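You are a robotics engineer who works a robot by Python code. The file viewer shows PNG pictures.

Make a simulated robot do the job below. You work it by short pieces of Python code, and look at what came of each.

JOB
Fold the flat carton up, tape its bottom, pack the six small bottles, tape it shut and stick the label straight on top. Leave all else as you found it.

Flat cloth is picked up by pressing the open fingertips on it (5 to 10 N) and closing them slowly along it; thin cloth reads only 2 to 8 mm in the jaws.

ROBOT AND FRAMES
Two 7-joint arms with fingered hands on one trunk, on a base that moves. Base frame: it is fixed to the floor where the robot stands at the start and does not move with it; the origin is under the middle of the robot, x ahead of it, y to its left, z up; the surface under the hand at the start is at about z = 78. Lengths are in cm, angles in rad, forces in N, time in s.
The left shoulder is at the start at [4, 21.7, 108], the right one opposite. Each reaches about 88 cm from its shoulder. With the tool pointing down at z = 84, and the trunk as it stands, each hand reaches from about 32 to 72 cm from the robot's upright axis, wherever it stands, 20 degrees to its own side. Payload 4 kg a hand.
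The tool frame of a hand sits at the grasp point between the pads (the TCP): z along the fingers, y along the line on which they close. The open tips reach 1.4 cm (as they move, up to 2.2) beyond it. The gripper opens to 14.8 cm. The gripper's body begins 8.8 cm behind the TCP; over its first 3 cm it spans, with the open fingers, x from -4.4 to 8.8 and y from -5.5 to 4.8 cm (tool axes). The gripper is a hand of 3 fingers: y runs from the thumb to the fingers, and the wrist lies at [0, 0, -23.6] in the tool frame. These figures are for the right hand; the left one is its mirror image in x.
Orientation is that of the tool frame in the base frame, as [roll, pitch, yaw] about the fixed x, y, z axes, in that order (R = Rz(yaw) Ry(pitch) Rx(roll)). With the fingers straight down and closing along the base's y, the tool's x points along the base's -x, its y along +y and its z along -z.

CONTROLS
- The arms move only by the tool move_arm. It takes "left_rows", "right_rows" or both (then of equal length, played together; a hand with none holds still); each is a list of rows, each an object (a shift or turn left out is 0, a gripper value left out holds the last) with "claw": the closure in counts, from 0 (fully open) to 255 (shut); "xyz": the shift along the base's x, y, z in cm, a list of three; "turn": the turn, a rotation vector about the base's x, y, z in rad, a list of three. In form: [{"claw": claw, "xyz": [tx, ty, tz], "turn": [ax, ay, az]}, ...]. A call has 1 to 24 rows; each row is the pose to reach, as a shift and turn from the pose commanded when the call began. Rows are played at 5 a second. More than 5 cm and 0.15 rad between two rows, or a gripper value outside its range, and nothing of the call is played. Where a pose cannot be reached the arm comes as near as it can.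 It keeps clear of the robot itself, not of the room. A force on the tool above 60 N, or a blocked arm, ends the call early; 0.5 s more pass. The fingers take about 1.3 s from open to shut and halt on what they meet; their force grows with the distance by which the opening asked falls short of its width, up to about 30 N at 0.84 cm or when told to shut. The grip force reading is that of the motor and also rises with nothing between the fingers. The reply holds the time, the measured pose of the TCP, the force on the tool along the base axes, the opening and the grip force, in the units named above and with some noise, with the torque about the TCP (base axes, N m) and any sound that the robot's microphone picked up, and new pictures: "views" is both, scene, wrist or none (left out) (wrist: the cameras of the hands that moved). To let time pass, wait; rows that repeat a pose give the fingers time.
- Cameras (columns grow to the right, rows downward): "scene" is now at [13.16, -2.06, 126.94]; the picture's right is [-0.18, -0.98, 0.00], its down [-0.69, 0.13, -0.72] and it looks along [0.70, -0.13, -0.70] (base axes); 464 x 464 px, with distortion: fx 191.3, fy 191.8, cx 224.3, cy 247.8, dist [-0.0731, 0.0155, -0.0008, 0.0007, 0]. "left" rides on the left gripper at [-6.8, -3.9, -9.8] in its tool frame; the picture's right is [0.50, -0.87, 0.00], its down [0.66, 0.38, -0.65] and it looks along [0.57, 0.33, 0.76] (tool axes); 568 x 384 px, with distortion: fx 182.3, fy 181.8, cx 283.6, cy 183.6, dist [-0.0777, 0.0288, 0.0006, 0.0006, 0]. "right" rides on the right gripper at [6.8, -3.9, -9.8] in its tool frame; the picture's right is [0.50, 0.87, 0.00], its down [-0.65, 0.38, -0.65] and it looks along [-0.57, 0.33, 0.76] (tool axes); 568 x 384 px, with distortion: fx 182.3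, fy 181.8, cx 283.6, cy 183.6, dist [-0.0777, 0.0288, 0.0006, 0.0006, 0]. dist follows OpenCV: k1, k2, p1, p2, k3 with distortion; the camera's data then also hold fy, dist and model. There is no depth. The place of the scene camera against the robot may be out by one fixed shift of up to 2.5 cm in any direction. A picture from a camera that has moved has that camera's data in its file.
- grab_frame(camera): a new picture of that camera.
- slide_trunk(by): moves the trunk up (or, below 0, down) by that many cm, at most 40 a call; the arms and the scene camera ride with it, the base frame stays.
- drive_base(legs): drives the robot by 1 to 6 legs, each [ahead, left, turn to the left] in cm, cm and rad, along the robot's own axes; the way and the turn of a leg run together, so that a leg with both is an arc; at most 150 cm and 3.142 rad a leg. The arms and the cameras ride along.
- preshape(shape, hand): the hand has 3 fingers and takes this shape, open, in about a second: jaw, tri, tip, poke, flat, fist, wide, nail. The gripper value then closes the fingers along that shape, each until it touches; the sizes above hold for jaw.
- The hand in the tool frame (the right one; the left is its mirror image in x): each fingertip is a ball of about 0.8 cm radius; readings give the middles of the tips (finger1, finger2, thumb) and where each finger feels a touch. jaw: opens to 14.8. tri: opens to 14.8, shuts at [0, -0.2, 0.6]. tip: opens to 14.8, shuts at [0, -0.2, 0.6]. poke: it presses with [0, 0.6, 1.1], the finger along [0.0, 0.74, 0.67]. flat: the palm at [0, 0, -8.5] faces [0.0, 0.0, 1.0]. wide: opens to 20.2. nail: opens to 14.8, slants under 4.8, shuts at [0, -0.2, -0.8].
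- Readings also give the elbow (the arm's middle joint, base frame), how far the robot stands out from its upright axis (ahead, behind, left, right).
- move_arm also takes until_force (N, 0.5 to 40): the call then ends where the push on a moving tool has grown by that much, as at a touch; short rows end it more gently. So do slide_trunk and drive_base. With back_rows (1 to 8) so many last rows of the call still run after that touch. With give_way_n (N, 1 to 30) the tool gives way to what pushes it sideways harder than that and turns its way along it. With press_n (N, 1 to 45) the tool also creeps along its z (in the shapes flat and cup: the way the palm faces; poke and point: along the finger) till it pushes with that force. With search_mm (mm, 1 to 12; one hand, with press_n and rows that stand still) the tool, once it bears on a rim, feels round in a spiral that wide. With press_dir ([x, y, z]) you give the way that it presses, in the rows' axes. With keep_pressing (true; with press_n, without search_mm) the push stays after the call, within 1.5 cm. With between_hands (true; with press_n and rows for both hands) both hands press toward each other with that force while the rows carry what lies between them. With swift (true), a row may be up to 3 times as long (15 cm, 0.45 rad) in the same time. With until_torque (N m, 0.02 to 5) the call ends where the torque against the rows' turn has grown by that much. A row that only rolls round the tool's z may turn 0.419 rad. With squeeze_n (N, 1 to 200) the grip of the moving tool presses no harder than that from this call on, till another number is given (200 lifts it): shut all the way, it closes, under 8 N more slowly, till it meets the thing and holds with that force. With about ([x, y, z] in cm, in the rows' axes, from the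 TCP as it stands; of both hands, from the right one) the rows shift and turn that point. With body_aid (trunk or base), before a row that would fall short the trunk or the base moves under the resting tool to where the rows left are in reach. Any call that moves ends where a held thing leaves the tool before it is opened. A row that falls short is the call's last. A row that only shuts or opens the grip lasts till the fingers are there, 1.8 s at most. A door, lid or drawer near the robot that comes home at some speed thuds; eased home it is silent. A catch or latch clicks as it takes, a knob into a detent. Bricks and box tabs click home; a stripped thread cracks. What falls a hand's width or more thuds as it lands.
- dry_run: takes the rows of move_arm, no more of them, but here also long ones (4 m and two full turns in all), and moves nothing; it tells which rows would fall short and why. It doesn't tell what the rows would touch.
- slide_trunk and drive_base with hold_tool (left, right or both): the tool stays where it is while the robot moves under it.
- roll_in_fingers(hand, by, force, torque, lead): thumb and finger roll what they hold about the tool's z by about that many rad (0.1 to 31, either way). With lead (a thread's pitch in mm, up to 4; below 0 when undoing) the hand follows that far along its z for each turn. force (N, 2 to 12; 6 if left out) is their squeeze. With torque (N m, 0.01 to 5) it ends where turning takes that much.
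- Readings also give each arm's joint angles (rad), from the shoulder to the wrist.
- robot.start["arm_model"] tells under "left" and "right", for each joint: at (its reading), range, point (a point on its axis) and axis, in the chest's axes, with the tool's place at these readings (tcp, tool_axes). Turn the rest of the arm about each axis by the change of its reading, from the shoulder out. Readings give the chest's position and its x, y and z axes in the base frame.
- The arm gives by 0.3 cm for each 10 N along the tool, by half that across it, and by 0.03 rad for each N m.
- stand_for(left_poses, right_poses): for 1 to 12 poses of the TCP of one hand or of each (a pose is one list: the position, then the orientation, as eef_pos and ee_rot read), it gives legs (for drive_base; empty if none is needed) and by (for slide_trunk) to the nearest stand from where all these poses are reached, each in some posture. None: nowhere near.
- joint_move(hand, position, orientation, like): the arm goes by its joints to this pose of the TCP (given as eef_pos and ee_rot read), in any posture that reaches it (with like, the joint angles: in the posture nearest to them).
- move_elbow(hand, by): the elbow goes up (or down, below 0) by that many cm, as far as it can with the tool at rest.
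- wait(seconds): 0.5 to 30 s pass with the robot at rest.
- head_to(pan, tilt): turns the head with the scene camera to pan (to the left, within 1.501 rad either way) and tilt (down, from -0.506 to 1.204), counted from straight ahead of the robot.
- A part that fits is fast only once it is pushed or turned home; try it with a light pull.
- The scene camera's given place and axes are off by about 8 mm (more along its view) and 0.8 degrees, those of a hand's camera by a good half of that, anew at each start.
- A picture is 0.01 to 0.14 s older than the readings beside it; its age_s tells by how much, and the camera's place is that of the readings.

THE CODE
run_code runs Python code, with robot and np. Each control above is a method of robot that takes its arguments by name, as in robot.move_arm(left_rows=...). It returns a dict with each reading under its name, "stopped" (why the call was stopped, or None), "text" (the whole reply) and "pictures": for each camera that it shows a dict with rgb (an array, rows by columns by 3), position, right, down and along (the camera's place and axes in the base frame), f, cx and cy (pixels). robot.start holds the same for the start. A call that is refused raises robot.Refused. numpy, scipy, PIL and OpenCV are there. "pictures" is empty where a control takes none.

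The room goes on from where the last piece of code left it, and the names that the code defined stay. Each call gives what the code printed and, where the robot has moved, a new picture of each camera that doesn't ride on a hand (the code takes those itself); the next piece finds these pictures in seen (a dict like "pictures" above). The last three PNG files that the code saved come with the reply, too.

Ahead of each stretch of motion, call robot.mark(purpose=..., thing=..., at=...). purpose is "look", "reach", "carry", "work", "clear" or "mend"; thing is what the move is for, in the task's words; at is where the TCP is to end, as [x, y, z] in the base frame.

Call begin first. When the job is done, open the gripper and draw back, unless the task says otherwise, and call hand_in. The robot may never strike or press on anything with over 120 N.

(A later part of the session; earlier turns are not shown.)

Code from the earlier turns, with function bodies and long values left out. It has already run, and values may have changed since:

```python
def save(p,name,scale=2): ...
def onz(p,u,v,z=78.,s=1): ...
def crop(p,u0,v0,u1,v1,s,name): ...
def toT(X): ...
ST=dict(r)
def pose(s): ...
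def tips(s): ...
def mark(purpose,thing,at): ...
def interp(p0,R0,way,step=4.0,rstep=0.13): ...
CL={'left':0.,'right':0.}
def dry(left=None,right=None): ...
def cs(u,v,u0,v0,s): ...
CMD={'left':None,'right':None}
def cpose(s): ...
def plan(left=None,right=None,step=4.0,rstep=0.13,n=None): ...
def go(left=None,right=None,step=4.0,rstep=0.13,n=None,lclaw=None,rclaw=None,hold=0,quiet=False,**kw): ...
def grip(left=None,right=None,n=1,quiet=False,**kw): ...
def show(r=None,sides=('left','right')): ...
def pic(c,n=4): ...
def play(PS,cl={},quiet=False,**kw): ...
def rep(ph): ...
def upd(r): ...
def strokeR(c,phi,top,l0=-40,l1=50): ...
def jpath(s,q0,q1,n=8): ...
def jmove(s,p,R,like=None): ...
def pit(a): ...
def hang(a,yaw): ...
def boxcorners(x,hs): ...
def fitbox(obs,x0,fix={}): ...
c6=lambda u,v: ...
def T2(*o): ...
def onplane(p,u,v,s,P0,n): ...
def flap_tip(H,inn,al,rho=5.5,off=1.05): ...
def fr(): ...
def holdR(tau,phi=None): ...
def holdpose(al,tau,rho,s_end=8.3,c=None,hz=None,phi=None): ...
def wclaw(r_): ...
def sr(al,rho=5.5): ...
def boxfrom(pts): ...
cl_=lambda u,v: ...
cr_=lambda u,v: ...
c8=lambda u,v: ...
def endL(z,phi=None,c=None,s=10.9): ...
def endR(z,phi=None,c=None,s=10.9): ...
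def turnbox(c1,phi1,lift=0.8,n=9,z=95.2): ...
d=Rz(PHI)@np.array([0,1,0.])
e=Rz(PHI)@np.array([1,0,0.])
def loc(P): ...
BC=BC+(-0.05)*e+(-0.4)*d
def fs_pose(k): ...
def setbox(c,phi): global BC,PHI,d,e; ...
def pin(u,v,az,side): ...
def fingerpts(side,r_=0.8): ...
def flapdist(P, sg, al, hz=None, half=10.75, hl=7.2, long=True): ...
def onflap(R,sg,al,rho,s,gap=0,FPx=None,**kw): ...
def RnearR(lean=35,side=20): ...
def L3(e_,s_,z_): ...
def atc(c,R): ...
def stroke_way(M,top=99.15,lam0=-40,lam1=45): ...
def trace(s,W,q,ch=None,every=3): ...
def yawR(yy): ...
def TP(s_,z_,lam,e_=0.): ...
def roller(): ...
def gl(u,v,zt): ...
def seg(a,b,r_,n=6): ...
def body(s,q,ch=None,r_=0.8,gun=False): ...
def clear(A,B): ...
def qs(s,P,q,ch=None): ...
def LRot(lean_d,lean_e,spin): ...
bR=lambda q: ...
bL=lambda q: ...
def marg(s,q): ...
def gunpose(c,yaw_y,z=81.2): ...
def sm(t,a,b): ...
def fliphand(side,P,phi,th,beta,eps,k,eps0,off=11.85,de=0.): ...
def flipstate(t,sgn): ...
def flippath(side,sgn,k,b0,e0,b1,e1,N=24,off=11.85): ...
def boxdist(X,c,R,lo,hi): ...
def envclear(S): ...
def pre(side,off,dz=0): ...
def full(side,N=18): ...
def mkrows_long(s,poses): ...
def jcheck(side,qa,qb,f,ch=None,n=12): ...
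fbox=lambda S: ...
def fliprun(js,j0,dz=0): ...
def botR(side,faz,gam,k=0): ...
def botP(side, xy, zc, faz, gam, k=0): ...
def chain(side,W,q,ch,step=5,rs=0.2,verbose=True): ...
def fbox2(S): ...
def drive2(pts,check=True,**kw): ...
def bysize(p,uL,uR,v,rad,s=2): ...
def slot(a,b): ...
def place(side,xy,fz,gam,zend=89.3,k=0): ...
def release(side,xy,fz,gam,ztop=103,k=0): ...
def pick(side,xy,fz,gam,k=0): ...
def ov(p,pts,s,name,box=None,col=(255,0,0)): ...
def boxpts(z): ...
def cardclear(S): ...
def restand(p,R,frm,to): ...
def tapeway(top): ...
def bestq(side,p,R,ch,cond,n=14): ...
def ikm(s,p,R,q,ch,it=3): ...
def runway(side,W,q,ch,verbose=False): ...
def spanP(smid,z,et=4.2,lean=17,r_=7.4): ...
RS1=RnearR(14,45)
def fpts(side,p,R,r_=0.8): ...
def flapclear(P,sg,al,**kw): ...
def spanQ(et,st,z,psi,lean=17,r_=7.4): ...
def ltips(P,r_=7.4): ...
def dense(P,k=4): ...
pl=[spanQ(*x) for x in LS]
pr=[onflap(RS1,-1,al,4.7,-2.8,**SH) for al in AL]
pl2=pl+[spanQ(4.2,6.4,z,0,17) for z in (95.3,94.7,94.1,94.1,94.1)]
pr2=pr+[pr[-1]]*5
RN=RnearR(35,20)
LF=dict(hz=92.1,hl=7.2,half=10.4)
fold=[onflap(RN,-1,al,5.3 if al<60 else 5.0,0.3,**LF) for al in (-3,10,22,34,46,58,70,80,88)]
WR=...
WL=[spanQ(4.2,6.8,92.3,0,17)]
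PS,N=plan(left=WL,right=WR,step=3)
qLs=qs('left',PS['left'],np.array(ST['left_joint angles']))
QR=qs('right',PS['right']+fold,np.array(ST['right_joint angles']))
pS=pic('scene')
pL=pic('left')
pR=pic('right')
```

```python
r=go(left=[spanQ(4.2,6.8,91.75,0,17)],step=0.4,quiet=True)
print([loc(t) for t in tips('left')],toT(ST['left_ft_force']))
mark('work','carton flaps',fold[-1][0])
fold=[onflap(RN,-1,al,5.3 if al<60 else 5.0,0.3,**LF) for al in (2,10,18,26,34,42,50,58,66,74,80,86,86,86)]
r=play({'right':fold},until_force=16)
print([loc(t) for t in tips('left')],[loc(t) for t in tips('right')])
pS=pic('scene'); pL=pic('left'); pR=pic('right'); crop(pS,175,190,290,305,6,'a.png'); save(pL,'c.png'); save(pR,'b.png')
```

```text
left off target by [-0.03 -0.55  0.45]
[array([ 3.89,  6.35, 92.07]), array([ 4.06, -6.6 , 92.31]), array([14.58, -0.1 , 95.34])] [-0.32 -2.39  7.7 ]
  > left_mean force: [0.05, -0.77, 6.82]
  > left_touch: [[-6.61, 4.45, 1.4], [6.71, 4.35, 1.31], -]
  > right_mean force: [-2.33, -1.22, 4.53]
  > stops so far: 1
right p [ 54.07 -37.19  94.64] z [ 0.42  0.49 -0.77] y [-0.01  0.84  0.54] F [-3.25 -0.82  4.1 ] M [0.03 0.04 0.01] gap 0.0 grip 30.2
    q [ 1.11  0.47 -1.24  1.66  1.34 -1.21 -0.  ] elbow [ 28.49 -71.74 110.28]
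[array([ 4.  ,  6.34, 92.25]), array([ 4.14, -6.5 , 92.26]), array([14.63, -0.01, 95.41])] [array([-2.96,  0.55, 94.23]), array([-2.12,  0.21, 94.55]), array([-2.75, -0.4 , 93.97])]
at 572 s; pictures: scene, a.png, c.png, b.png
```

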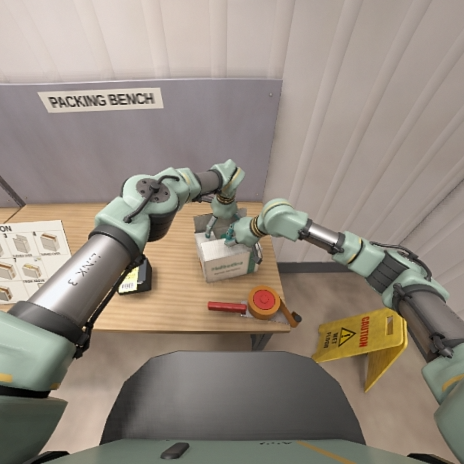

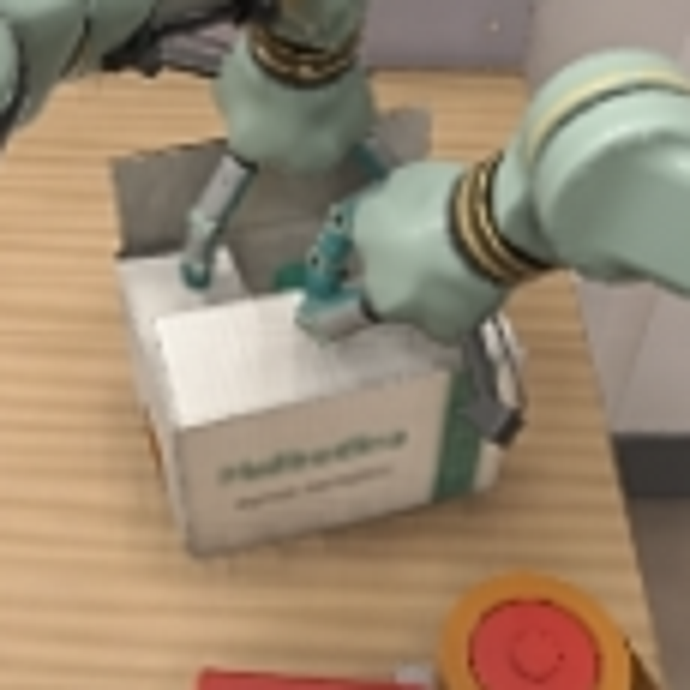

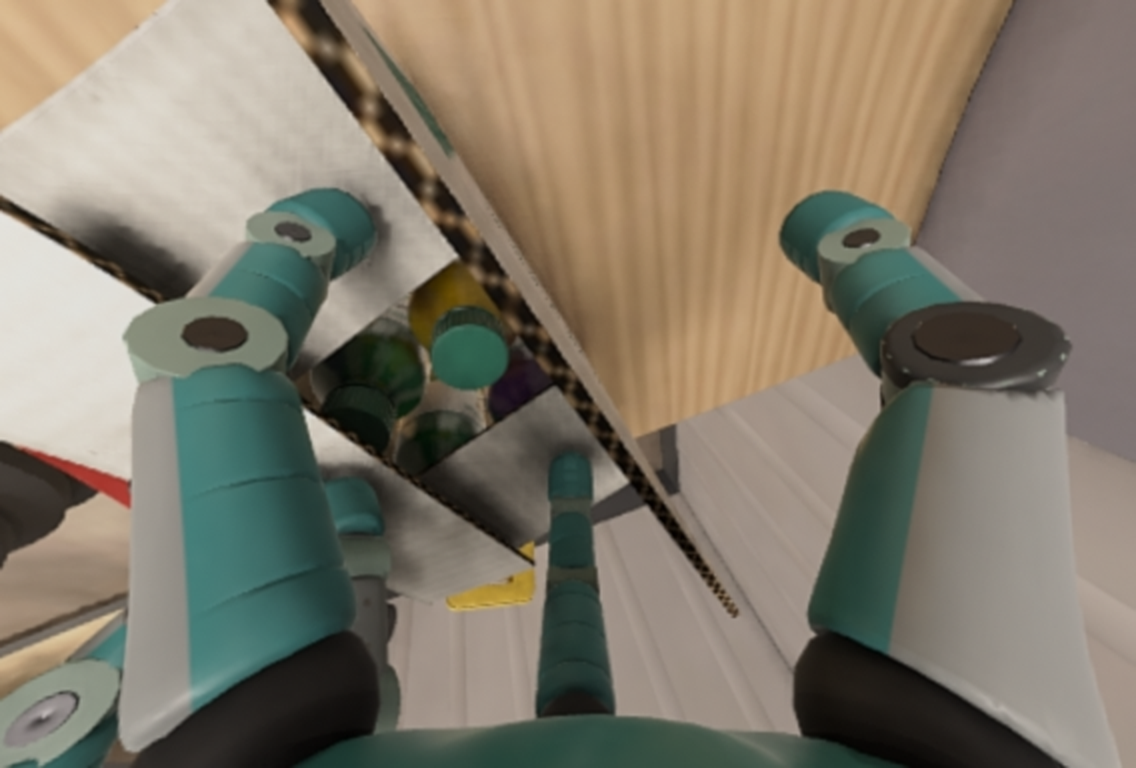

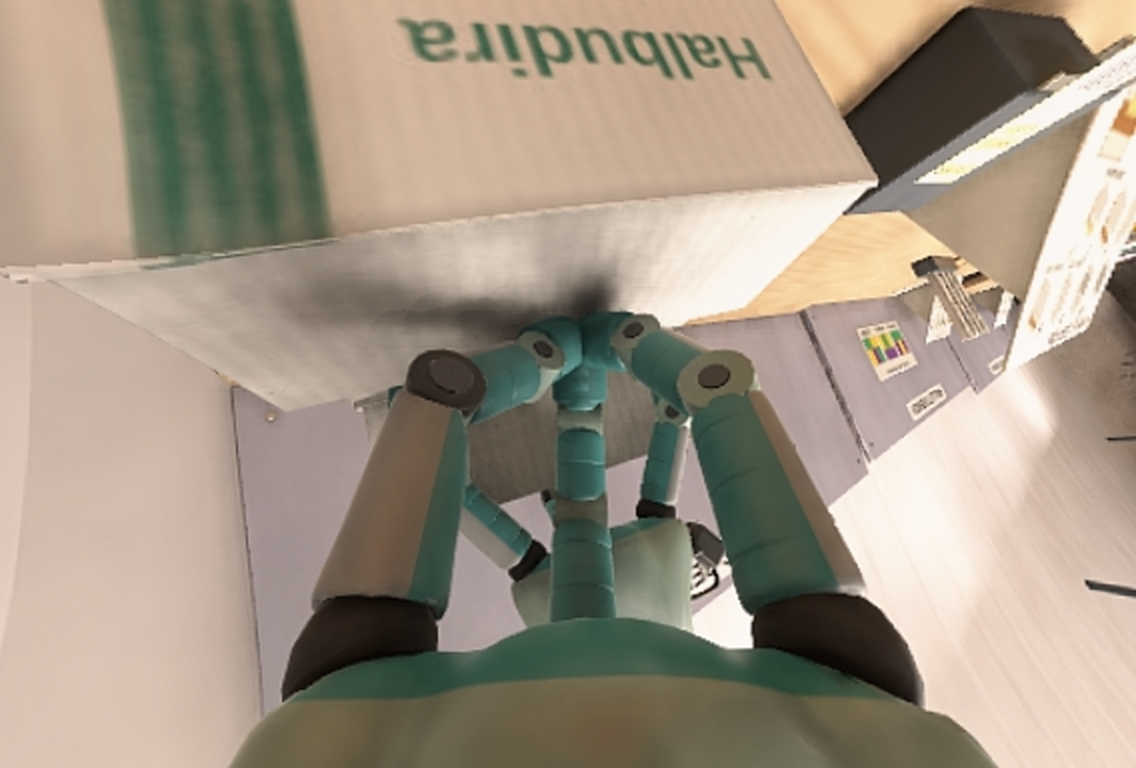

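```python
p,R=cpose('right')
r=play({'right':[(p+[0,0,-0.4]+0.1*e,R),(p+[0,0,-0.8]+0.2*e,R),(p+[0,0,-1.1]+0.25*e,R),(p+[0,0,-1.1]+0.25*e,R),(p+[0,0,-1.1]+0.25*e,R)]})
print([loc(t) for t in tips('left')],[loc(t) for t in tips('right')])
RH=holdR(55)
ffold=[onflap(RH,1,al,5.4,7.7,**LF) for al in (-3,10,22,34,46,58,70,80,88)]
for al,(p,R) in zip((-3,10,22,34,46,58,70,80,88),ffold): print(al,loc(p+R@[0,0,.6]),flapclear(fpts('left',p,R),1,al,**LF))
pL=pic('left'); pR=pic('right'); save(pL,'c.png'); save(pR,'b.png')
```

```text
> left_mean force: [0.17, -0.64, 6.63]
  > left_touch: [[-6.67, 4.29, 1.3], [6.61, 4.42, 1.27], -]
  > right_mean force: [-2.13, -0.96, 5.34]
  > stops so far: 1
right p [ 54.38 -37.06  93.69] z [ 0.42  0.49 -0.76] y [-0.01  0.84  0.54] F [-2.36 -0.51  6.8 ] M [ 0.01  0.05 -0.03] gap 0.0 grip 30.8
    q [ 1.1   0.46 -1.24  1.63  1.32 -1.19 -0.03] elbow [ 28.35 -71.48 109.95]
[array([ 4.  ,  6.32, 92.25]), array([ 4.11, -6.52, 92.25]), array([14.62, -0.06, 95.38])] [array([-2.61,  0.59, 93.28]), array([-1.78,  0.25, 93.6 ]), array([-2.41, -0.36, 93.02])]
-3 [11.02  7.7  97.31] 1.04
10 [ 9.65  7.7  98.02] 1.04
22 [ 8.18  7.7  98.32] 1.04
34 [ 6.62  7.7  98.22] 1.04
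46 [ 5.07  7.7  97.66] 1.04
58 [ 3.74  7.7  96.76] 1.03
70 [ 2.75  7.7  95.66] 1.03
80 [ 2.15  7.7  94.57] 1.05
88 [ 1.85  7.7  93.69] 1.05
at 573 s; pictures: scene, c.png, b.png
```

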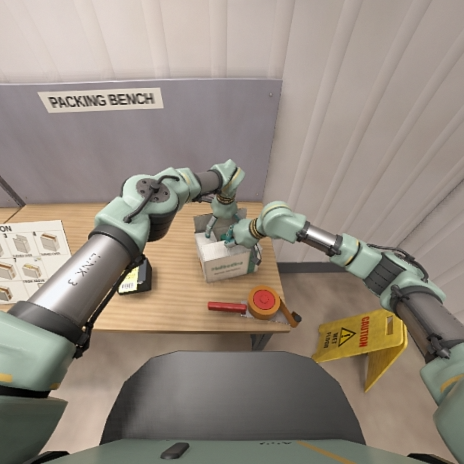

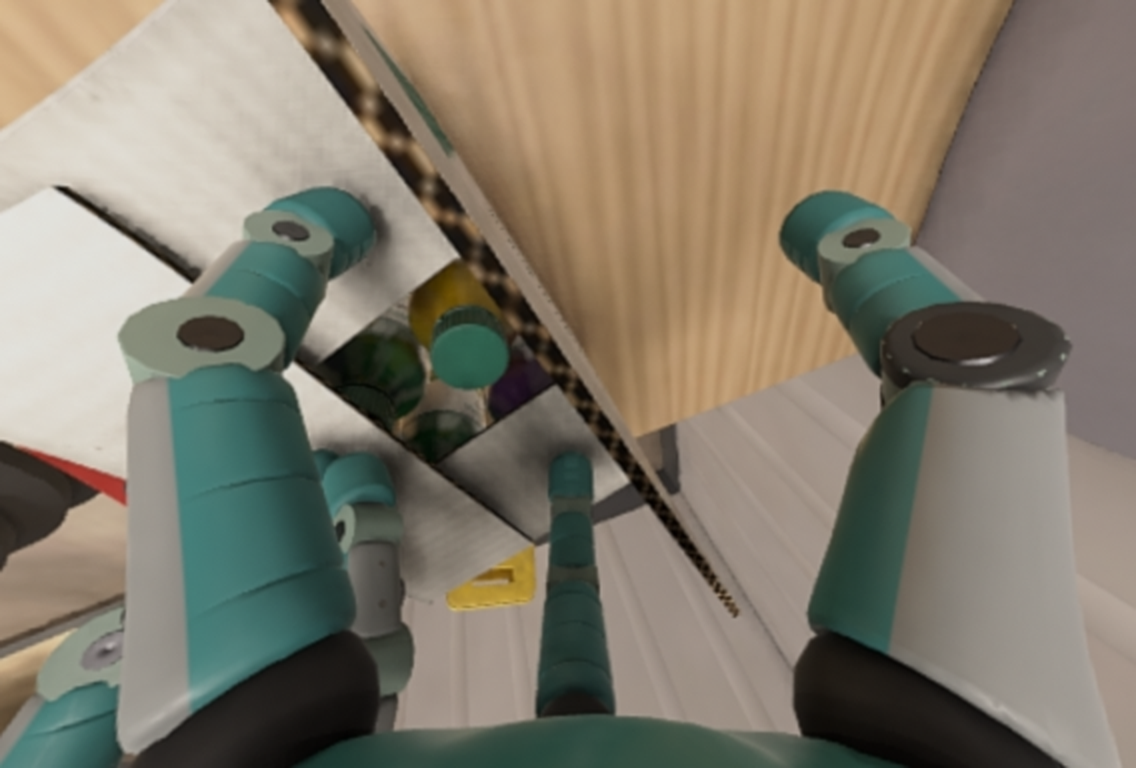

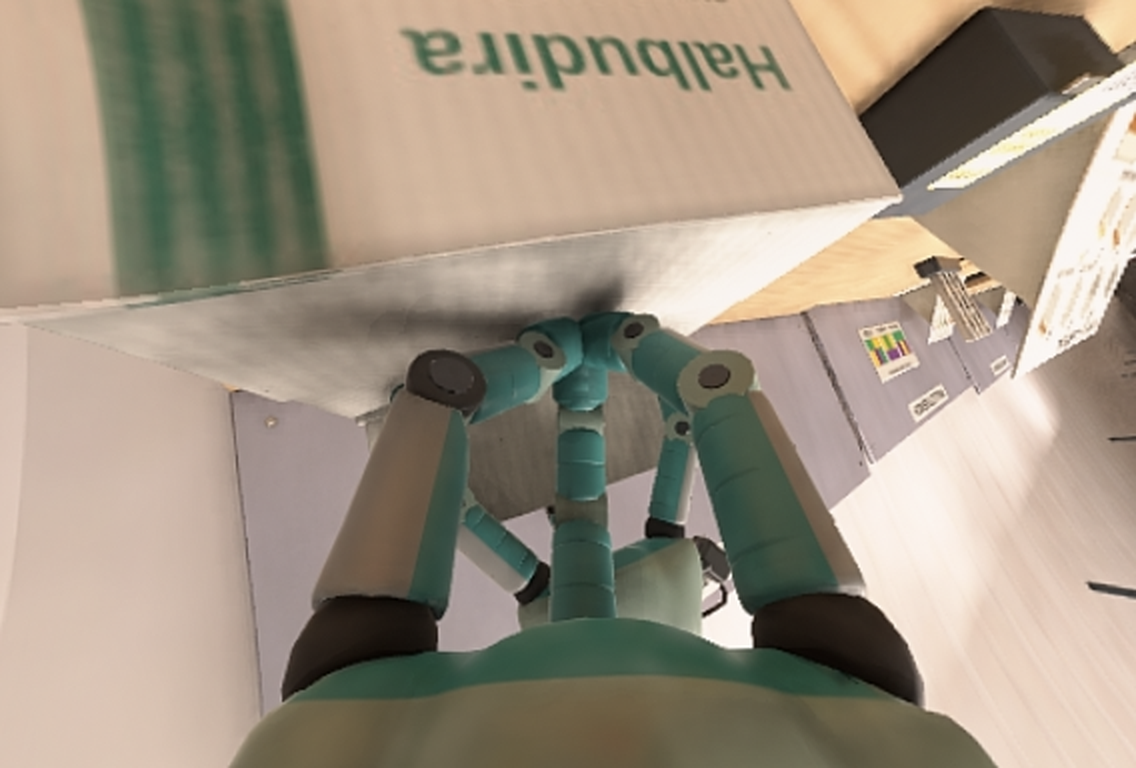

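```python
def RF(al): return LRot(55,0,-30*max(0,1-max(al,0)/75))
ALS=(-3,6,14,22,30,38,46,54,62,70,78,85)
ffold=[onflap(RF(al),1,al,5.4,7.5,**LF) for al in ALS]
for al,(p,R) in zip(ALS,ffold): print(al,loc(p+R@[0,0,.6]),(p-23.6*R[:,2]).round(1))
W1=[spanQ(4.2,6.6,95,0,17),spanQ(4.2,7.4,101.8,0,17)]
W2=[atc(L3(9,6,103.5),LRot(22,10,-30)),atc(L3(10.5,8,100.5),LRot(48,2,-30)),atc(L3(10.5,7.5,97.6),RF(0))]
dry(left=W1+W2+ffold[::3]);
qq,o=runway('left',[pose('left')]+W1+W2+ffold,np.array(ST['left_joint angles']),None); print(o)
```

```text
-3 [ 9.72  7.5  97.38] [ 58.1  -7.3 111.3]
6 [ 9.08  7.5  97.73] [ 57.5  -7.5 111.6]
14 [ 8.46  7.5  97.98] [ 56.9  -7.7 111.9]
22 [ 7.74  7.5  98.14] [ 56.2  -7.9 112. ]
30 [ 6.91  7.5  98.17] [ 55.4  -8.1 112. ]
38 [ 6.02  7.5  98.03] [ 54.5  -8.4 111.9]
46 [ 5.11  7.5  97.71] [ 53.7  -8.7 111.6]
54 [ 4.22  7.5  97.18] [ 52.8  -8.9 111.1]
62 [ 3.42  7.5  96.49] [ 52.1  -9.2 110.4]
70 [ 2.76  7.5  95.69] [ 51.4  -9.3 109.6]
78 [ 2.25  7.5  94.81] [ 50.9  -9.5 108.7]
85 [ 1.94  7.5  93.99] [ 50.6  -9.6 107.9]
every row is in reach
left fingertips at the last pose, as now bent (base frame): [[55.4, -17.0, 92.6], [63.8, -19.6, 101.8], [66.6, -10.9, 92.9]]
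[0.28, 0.31, 0.49, 0.78, 0.64, 0.73, 0.8, 0.86, 0.91, 0.93, 0.96, 0.98, 0.99, 1.01, 1.01, 1.02, 1.02]
at 573 s; pictures: scene
```

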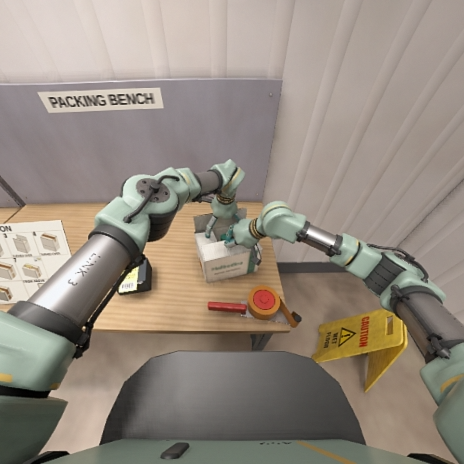

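```python
mark('reach','carton flaps',W2[-1][0])
p,R=cpose('right'); PRH=(p+[0,0,-0.35],R)
P1=plan(left=W1,step=2.6)[0]['left']
c_,f_=interp(*W1[-1],W2,2.5,0.11); n2=int(np.ceil(c_)); P2=[f_((i+1)/n2) for i in range(n2)]
cl=[CL['left']]*len(P1)+[CL['left']+(255-CL['left'])*min(1,(i+1)/4) for i in range(n2)]
PL=P1+P2+[P2[-1]]*2; cl+=[255,255]; CL['left']=255
r=play({'left':PL,'right':[PRH]*len(PL)},{'left':cl})
print([loc(t) for t in tips('left')],[loc(t) for t in tips('right')])
pS=pic('scene'); pL=pic('left'); crop(pS,175,190,290,305,6,'a.png'); save(pL,'c.png')
```

```text
left off target by [0.04 1.09 0.85]
right off target by [ 0.08 -0.13  0.7 ]
  > left_mean force: [-5.94, 16.18, 20.12]
  > left_touch: [[-0.27, 0.09, -0.47], -, -]
  > right_mean force: [1.11, -4.25, 11.35]
  > stops so far: 1
left p [ 64.52 -24.47  98.79] z [ 0.25 -0.78 -0.57] y [-0.95 -0.3  -0.  ] F [-2.86 16.39 14.4 ] M [ 0.08  0.01 -0.01] gap 2.26 grip 0.0
    q [ 1.32  0.46 -1.4   0.76 -1.17  1.18 -0.05] elbow [ 31.23  -1.19 116.4 ]
right p [ 54.55 -37.02  93.6 ] z [ 0.43  0.49 -0.76] y [-0.01  0.85  0.53] F [-0.22 -4.76 11.1 ] M [-0.02 -0.02  0.01] gap 0.0 grip 30.4
    q [ 1.09  0.46 -1.23  1.62  1.32 -1.18 -0.04] elbow [ 28.26 -71.58 109.54]
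[array([11.41,  9.08, 99.99]), array([ 9.81,  7.55, 99.99]), array([13.44,  8.59, 98.4 ])] [array([-2.35,  0.68, 93.28]), array([-1.61,  0.23, 93.51]), array([-2.2 , -0.29, 93.09])]
at 578 s; pictures: scene, a.png, c.png
```

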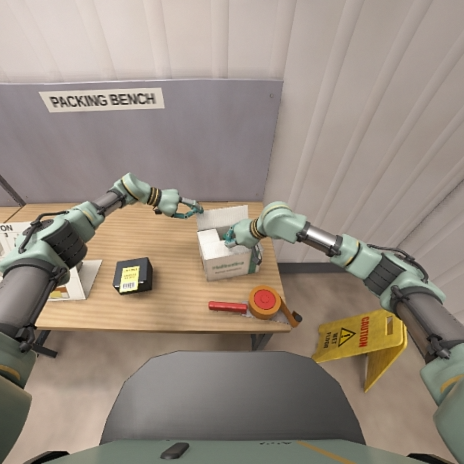

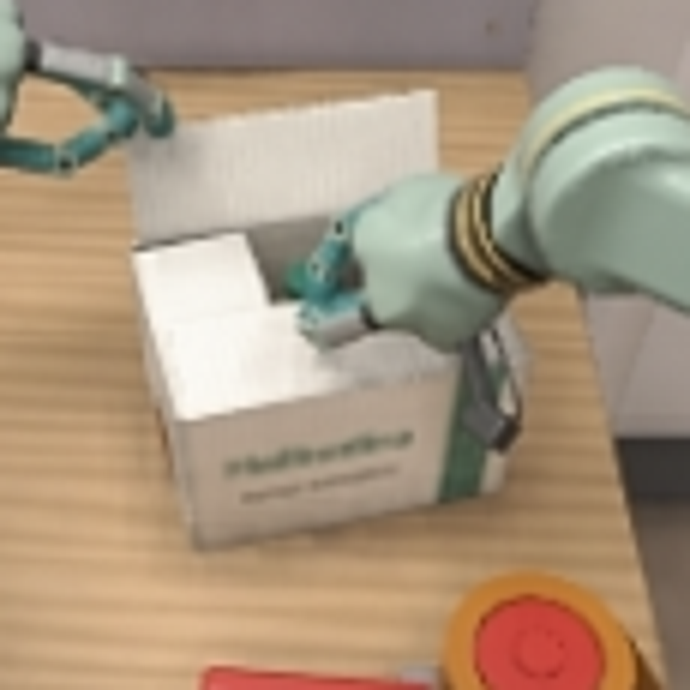

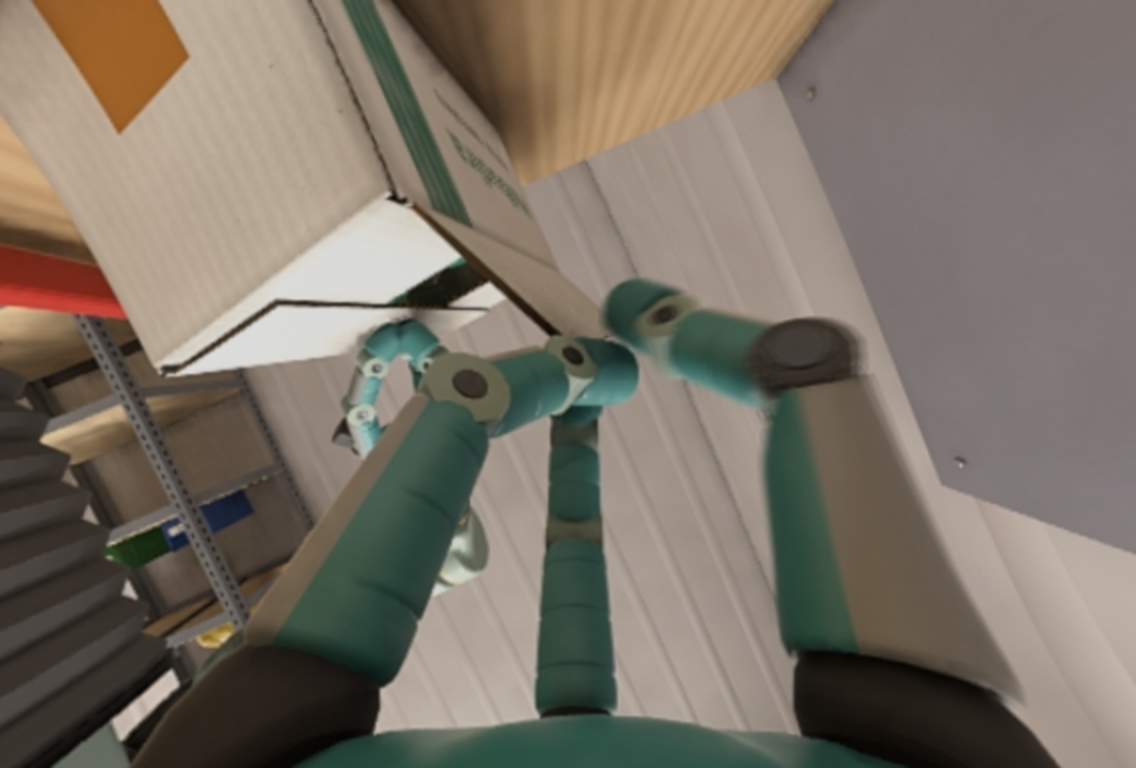

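```python
mark('mend','carton flaps',L3(12.5,8,102))
CMD['left']=None
p,R=pose('left')
r=play({'left':[(p+[0,0,1.5]+0.8*d,R),(p+[0,0,3.2]+1.0*d,R),(p+[0,0,3.2]+1.0*d,R),(p+[0,0,3.2]+1.0*d,R)]},{'left':[255]*4})
print([loc(t) for t in tips('left')],[loc(t) for t in tips('right')])
pS=pic('scene'); pL=pic('left'); crop(pS,175,190,290,305,6,'a.png'); save(pL,'c.png')
```

```text
left off target by [-0.04 -1.46 -0.81]
  > left_mean force: [0.0, 0.01, 0.03]
  > right_mean force: [-0.21, -2.74, 12.24]
  > stops so far: 1
left p [ 64.18 -24.97 101.18] z [ 0.24 -0.78 -0.57] y [-0.96 -0.29  0.  ] F [ 0.07 -0.63 -0.4 ] M [-0.02 -0.03 -0.03] gap 0.0 grip 21.4
    q [ 1.36  0.49 -1.41  0.84 -1.18  1.18  0.01] elbow [ 30.95  -0.04 117.73]
[array([ 11.29,   8.38, 103.13]), array([  9.68,   8.83, 100.85]), array([ 10.58,   8.35, 100.95])] [array([-2.32,  0.64, 93.27]), array([-1.52,  0.36, 93.56]), array([-2.17, -0.33, 93.07])]
at 581 s; pictures: scene, a.png, c.png
```

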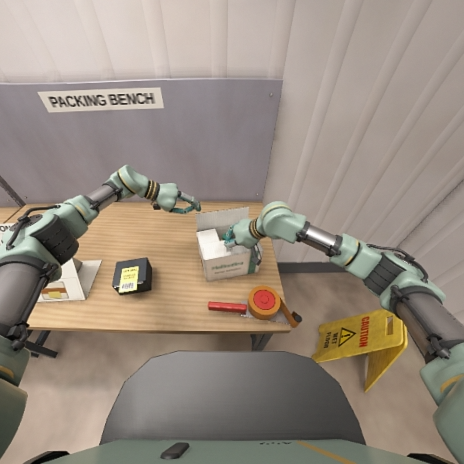

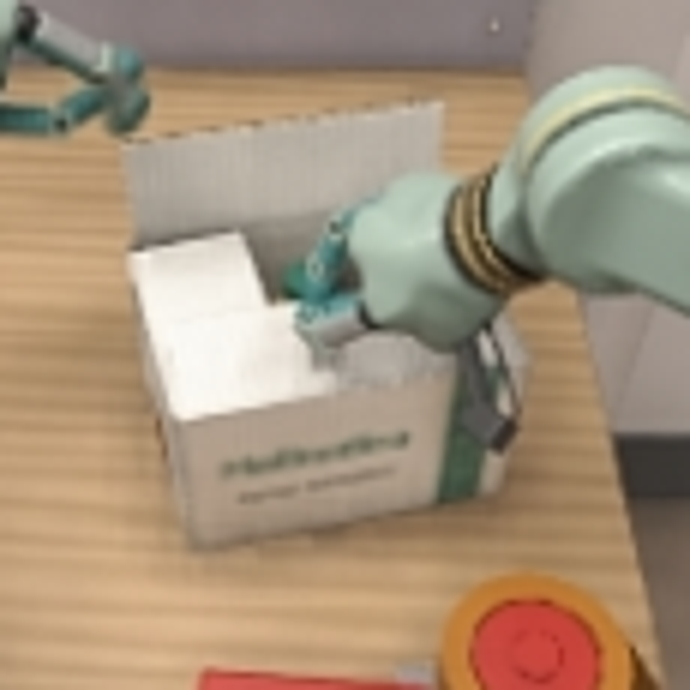

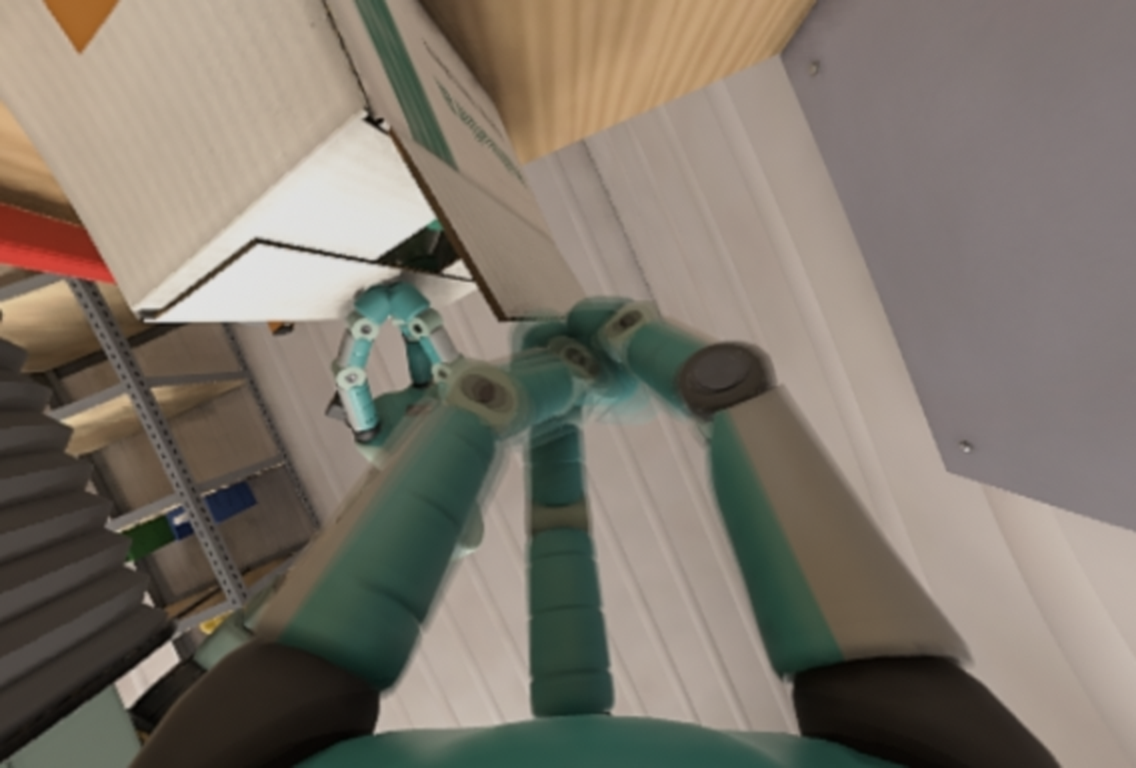

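```python
pL=pic('left',1); save(pL,'c.png'); print([k for k in pL if k!='rgb'])
r=upd(robot.wait(seconds=0.5)); show(r); print(ST['left_fingertips'],ST['left_shape'])
pL=pic('left',1); save(pL,'b.png')
```

```text
['position', 'right', 'down', 'along', 'f', 'cx', 'cy', 'fy', 'dist', 'model', 'age_s']
  > left_mean force: [-0.25, 0.31, 0.13]
  > right_mean force: [-0.29, -2.25, 12.45]
  > stops so far: 1
left p [ 64.19 -24.97 101.17] z [ 0.24 -0.78 -0.57] y [-0.96 -0.29  0.  ] F [-0.61  0.03 -0.2 ] M [ 0.03 -0.03  0.02] gap 0.0 grip 29.9
    q [ 1.36  0.49 -1.41  0.84 -1.18  1.18  0.01] elbow [ 30.95  -0.04 117.73]
right p [ 54.59 -37.05  93.58] z [ 0.42  0.49 -0.76] y [-0.01  0.85  0.53] F [-0.13 -3.86 11.9 ] M [ 0.01 -0.   -0.01] gap 0.0 grip 29.7
    q [ 1.09  0.46 -1.24  1.63  1.32 -1.18 -0.03] elbow [ 28.24 -71.31 110.1 ]
[[1.25, -0.66, -0.53], [-0.29, 0.59, 0.4], [-0.04, -0.48, 0.7]] wide
at 584 s; pictures: scene, c.png, b.png
```

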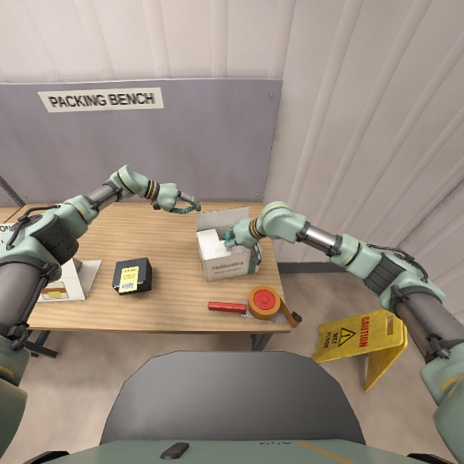

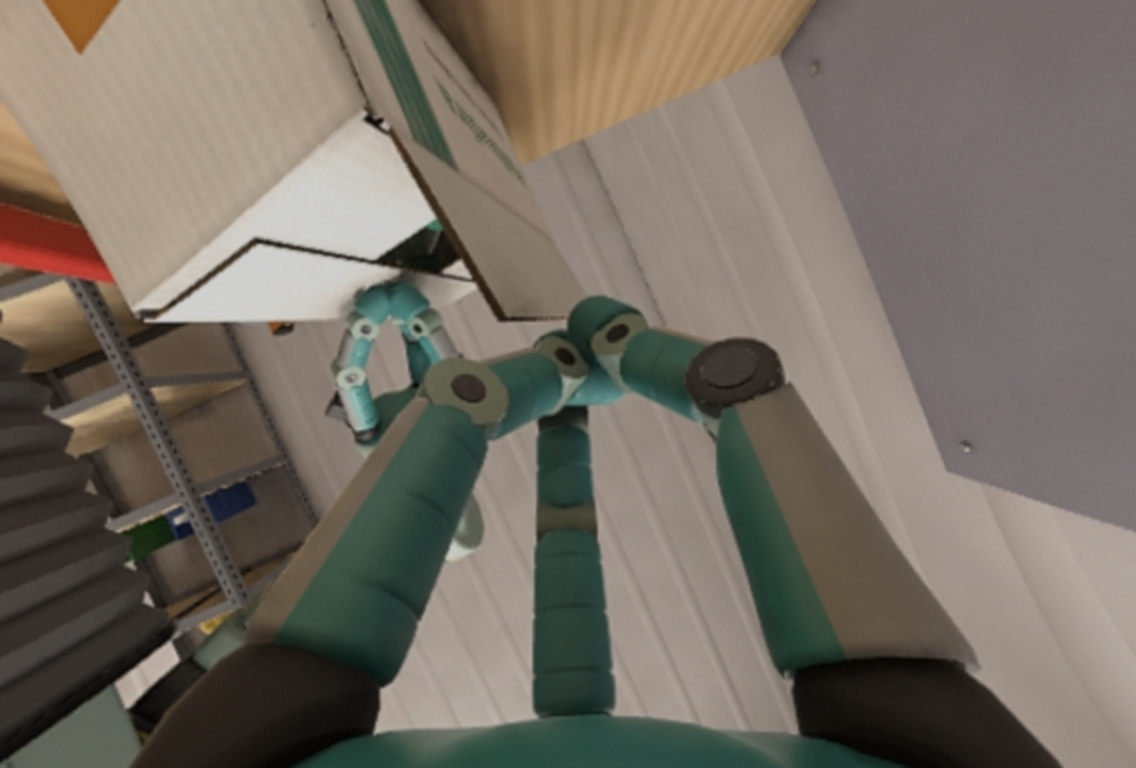

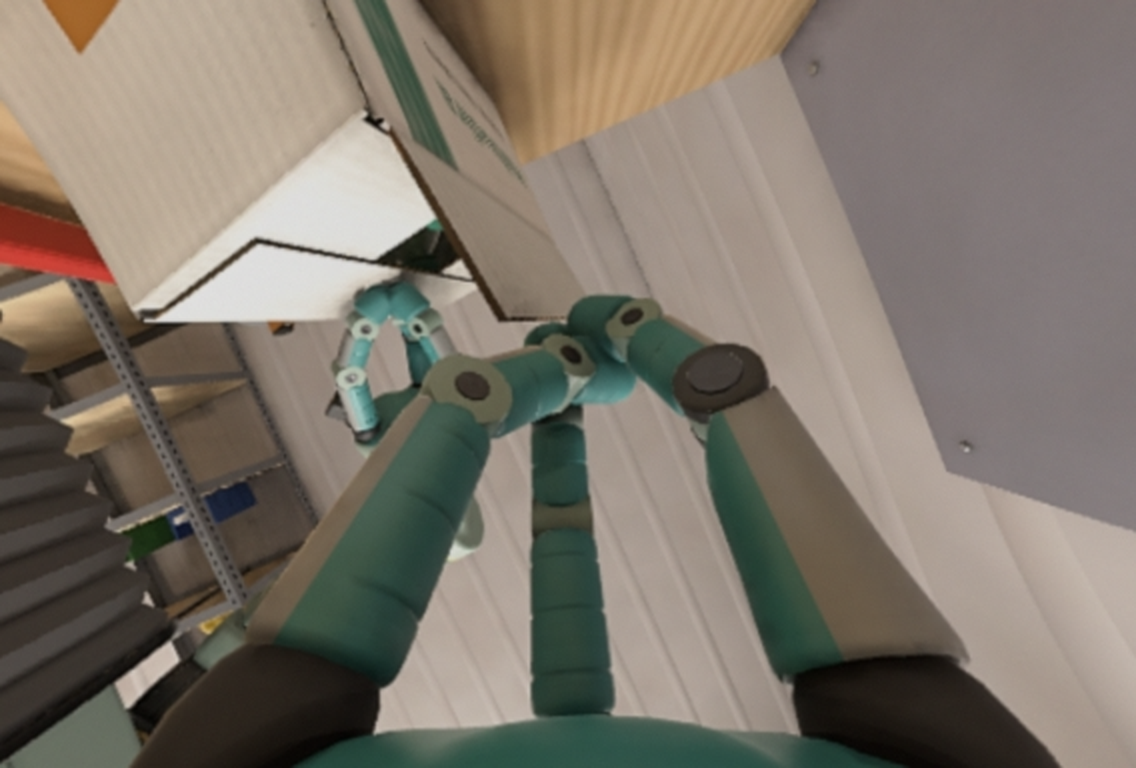

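```python
CMD['left']=None
A=atc(L3(11.6,8.5,102.5),RF(0))
r=play({'left':[atc(L3(11.0,8.4,101.8),RF(0)),A,A,A]},{'left':[wclaw(2.0),wclaw(2.4),wclaw(2.4),wclaw(2.4)]},quiet=True); print(ST['left_fingertips'])
r=grip(left=255,n=2); print(ST['left_fingertips'])
pL=pic('left',2); save(pL,'c.png'); pS=pic('scene'); crop(pS,175,190,290,305,6,'a.png')
print([loc(t) for t in tips('left')])
```

```text
[[-2.15, 1.02, 0.61], [2.05, 1.22, 0.59], [0.02, -2.41, 0.59]]
  > left_mean force: [0.04, 0.09, 0.03]
  > right_mean force: [-0.3, -2.74, 12.51]
  > stops so far: 1
left p [ 65.19 -24.23 102.77] z [ 0.24 -0.78 -0.57] y [-0.96 -0.29  0.  ] F [-0.19 -0.88 -0.8 ] M [-0.02  0.    0.  ] gap 0.0 grip 29.2
    q [ 1.4   0.46 -1.41  0.75 -1.18  1.25 -0.04] elbow [ 31.63  -0.95 119.16]
[[-0.48, 0.4, 0.5], [0.47, 0.47, 0.47], [0.05, -0.36, 0.46]]
[array([ 11.17,   8.93, 102.09]), array([ 11.1 ,   8.41, 102.89]), array([ 11.93,   8.66, 102.55])]
at 589 s; pictures: scene, c.png, a.png
```

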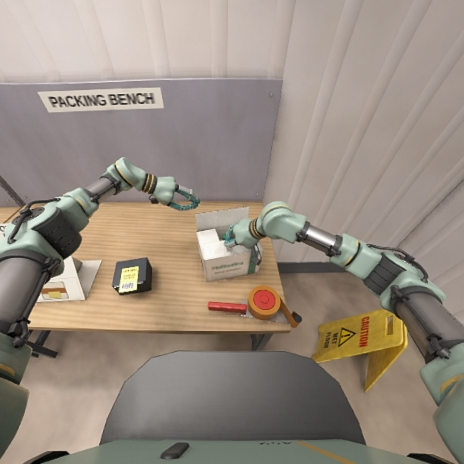

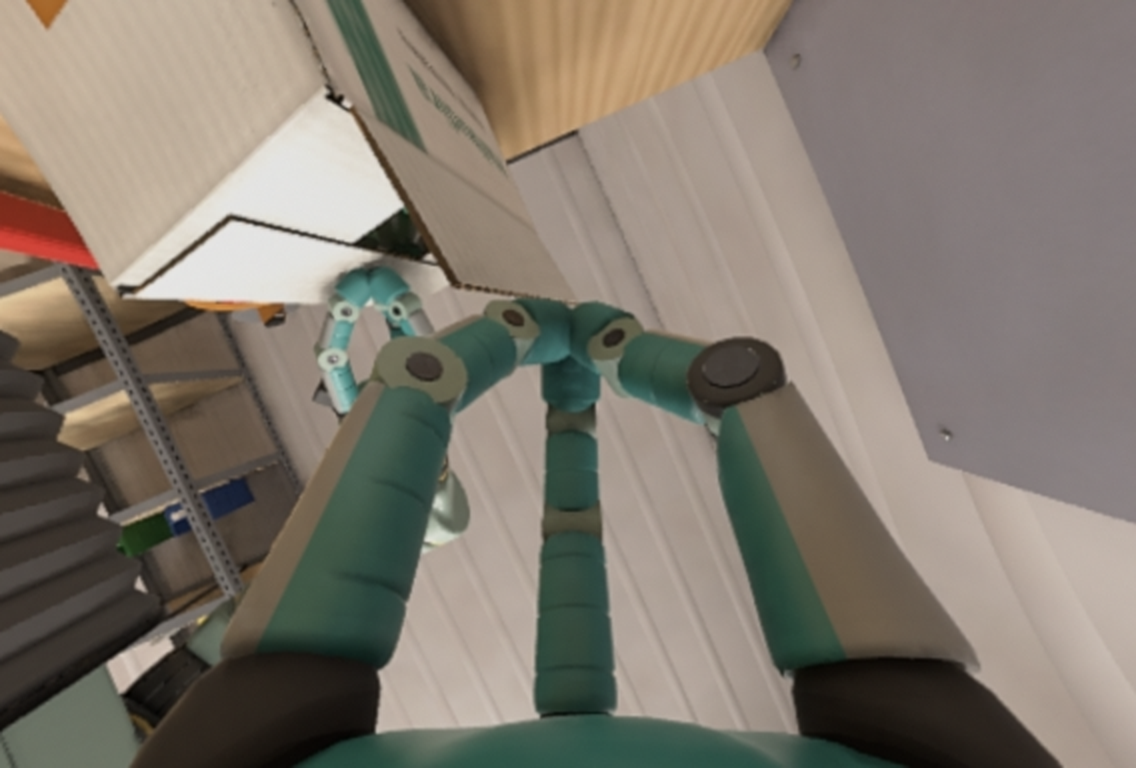

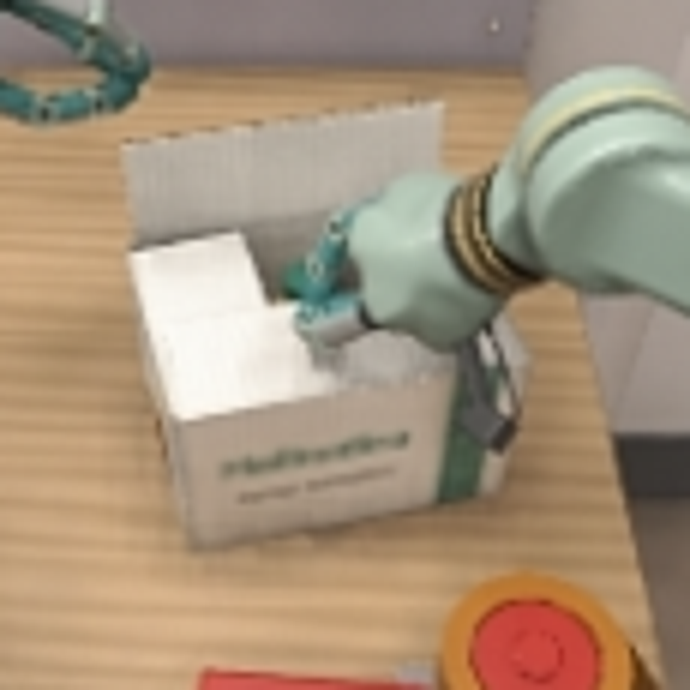

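```python
pS=pic('scene',10); pR=pic('right',6); pL=pic('left',6); crop(pS,185,200,275,290,10,'a.png'); save(pR,'b.png')
for nm,uv,z in [('NLb',(192,547),78.05),('NLr',(180,420),92.0),('FLr',(131,250),92.0),('FLtop',(125,145),99.1),('FRtop',(442,103),99.1)]:
    print(nm,loc(onz(pS,*cs(*uv,175,190,6)[:2],z,1)))
for nm,uv,z in [('NLr',(113,290),92.0),('FLr',(335,92),92.0),('FLtop',(455,287),99.1),('seam',(232,217),92.3),('flapNL',(135,292),92.3)]:
    print(nm,loc(onz(pL,uv[0]-11,uv[1]+13,z,2)),loc(onz(pL,uv[0]-5,uv[1]+6,z,2)))
```

```text
NLb [-6.79 10.19 78.05]
NLr [-7.09 10.01 92.  ]
FLr [ 7.3   9.91 92.  ]
FLtop [ 8.98  9.21 99.1 ]
FRtop [  7.36 -10.92  99.1 ]
NLr [-7.5  10.82 92.  ] [-6.75 10.86 92.  ]
FLr [ 7.88 10.4  92.  ] [ 8.23 10.43 92.  ]
FLtop [ 7.91  8.47 99.1 ] [ 8.49  8.84 99.1 ]
seam [ 0.31  9.96 92.3 ] [ 0.87 10.   92.3 ]
flapNL [-7.04 10.42 92.3 ] [-6.27 10.47 92.3 ]
at 589 s; pictures: a.png, b.png
```

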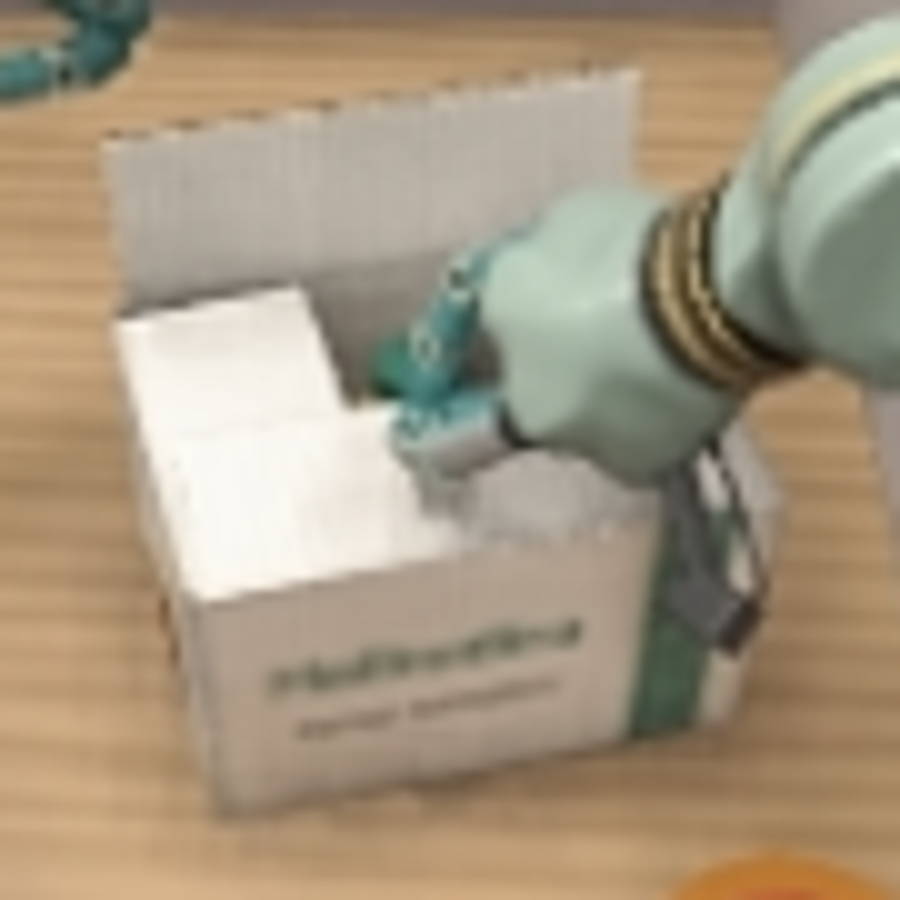

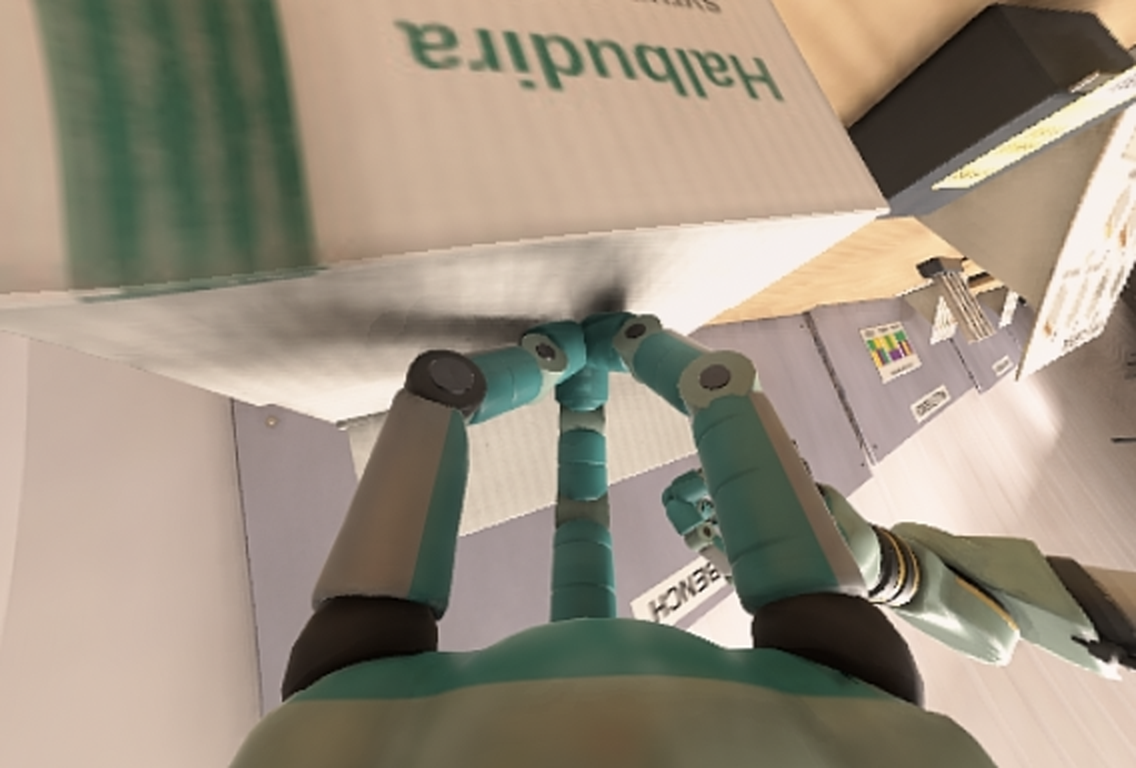

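```python
def ang(a,b): v=b-a; return np.degrees(np.arctan2(v[1],v[0]))-90
a=onz(pS,*cs(735,722,185,200,10)[:2],78.05,1); b=onz(pS,*cs(228,815,185,200,10)[:2],78.05,1); print(loc(a),loc(b),ang(a,b))
a=onz(pS,*cs(638,70,185,200,10)[:2],99.1,1); b=onz(pS,*cs(103,143,185,200,10)[:2],99.1,1); print(loc(a),loc(b),ang(a,b))
a=onz(pS,*cs(660,515,185,200,10)[:2],92.1,1); b=onz(pS,*cs(200,602,185,200,10)[:2],92.1,1); print(loc(a),loc(b),ang(a,b))
for z in (91.9,92.2):
    a=onz(pR,80,291,z,2); b=onz(pR,888,211,z,2); print(loc(a),loc(b),ang(a,b))
a=onz(pL,430-8,263+10,92.3,2); b=onz(pL,232-8,217+10,92.3,2); print(loc(a),loc(b),ang(a,b))
```

```text
[ -8.76 -11.06  78.05] [-7.01  9.93 78.05] 12.241081728848812
[  7.46 -11.    99.1 ] [ 8.99  9.42 99.1 ] 12.72258489160572
[-8.14 -6.33 92.1 ] [-7.23 10.05 92.1 ] 13.818555534437664
[-8.51 -8.78 91.9 ] [-6.91 10.68 91.9 ] 12.303312014302932
[-8.94 -8.41 92.2 ] [-7.45  9.65 92.2 ] 12.303312014302932
[-1.33 -4.68 92.3 ] [ 0.56  9.96 92.3 ] 9.662701268049545
at 589 s; pictures: none, as the robot has not moved
```

```python
setbox(L3(-0.47,-0.42,0)[:2],12.6); print(BC)
mark('work','carton flaps',L3(0,7.7,93.3))
CMD['left']=None
r=go(left=[atc(L3(11.8,7.8,100),RF(0)),atc(L3(11.4,7.2,97.4),RF(0))],step=2.0,quiet=True); print(r['stopped'],toT(ST['left_ft_force']))
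ALS=(-6,2,10,18,26,34,42,50,58,66,74,81,86,86,86)
ffold=[onflap(RF(al),1,al,5.2,7.0,gap=-0.15,**LF) for al in ALS]
r=play({'left':ffold},until_force=16)
print([loc(t) for t in tips('left')],[loc(t) for t in tips('right')])
pL=pic('left',4); save(pL,'c.png'); pS=pic('scene'); crop(pS,175,190,290,305,6,'a.png'); pR=pic('right',4); save(pR,'b.png')
```

```text
[ 56.45 -36.82   0.  ]
left off target by [0.24 0.46 2.34]
None [ 0.24 -0.77  0.  ]
left off target by [-0.23  0.49  2.36]
  > left_mean force: [-0.43, 0.0, -0.21]
  > right_mean force: [-0.75, -2.8, 11.99]
  > stops so far: 1
left p [ 56.63 -28.56  96.42] z [ 0.18 -0.8  -0.58] y [-0.78 -0.47  0.4 ] F [-1.31 -0.84  0.4 ] M [-0.03 -0.01  0.03] gap 0.0 grip 29.9
    q [ 1.29  0.62 -1.52  1.25 -1.13  0.89  0.71] elbow [ 28.44   4.35 115.7 ]
[array([ 1.4 ,  7.73, 95.95]), array([ 1.81,  7.26, 96.67]), array([ 2.32,  7.72, 96.04])] [array([-1.92,  0.92, 93.26]), array([-1.1 ,  0.71, 93.56]), array([-1.7 , -0.04, 93.07])]
at 595 s; pictures: scene, c.png, a.png, b.png
```

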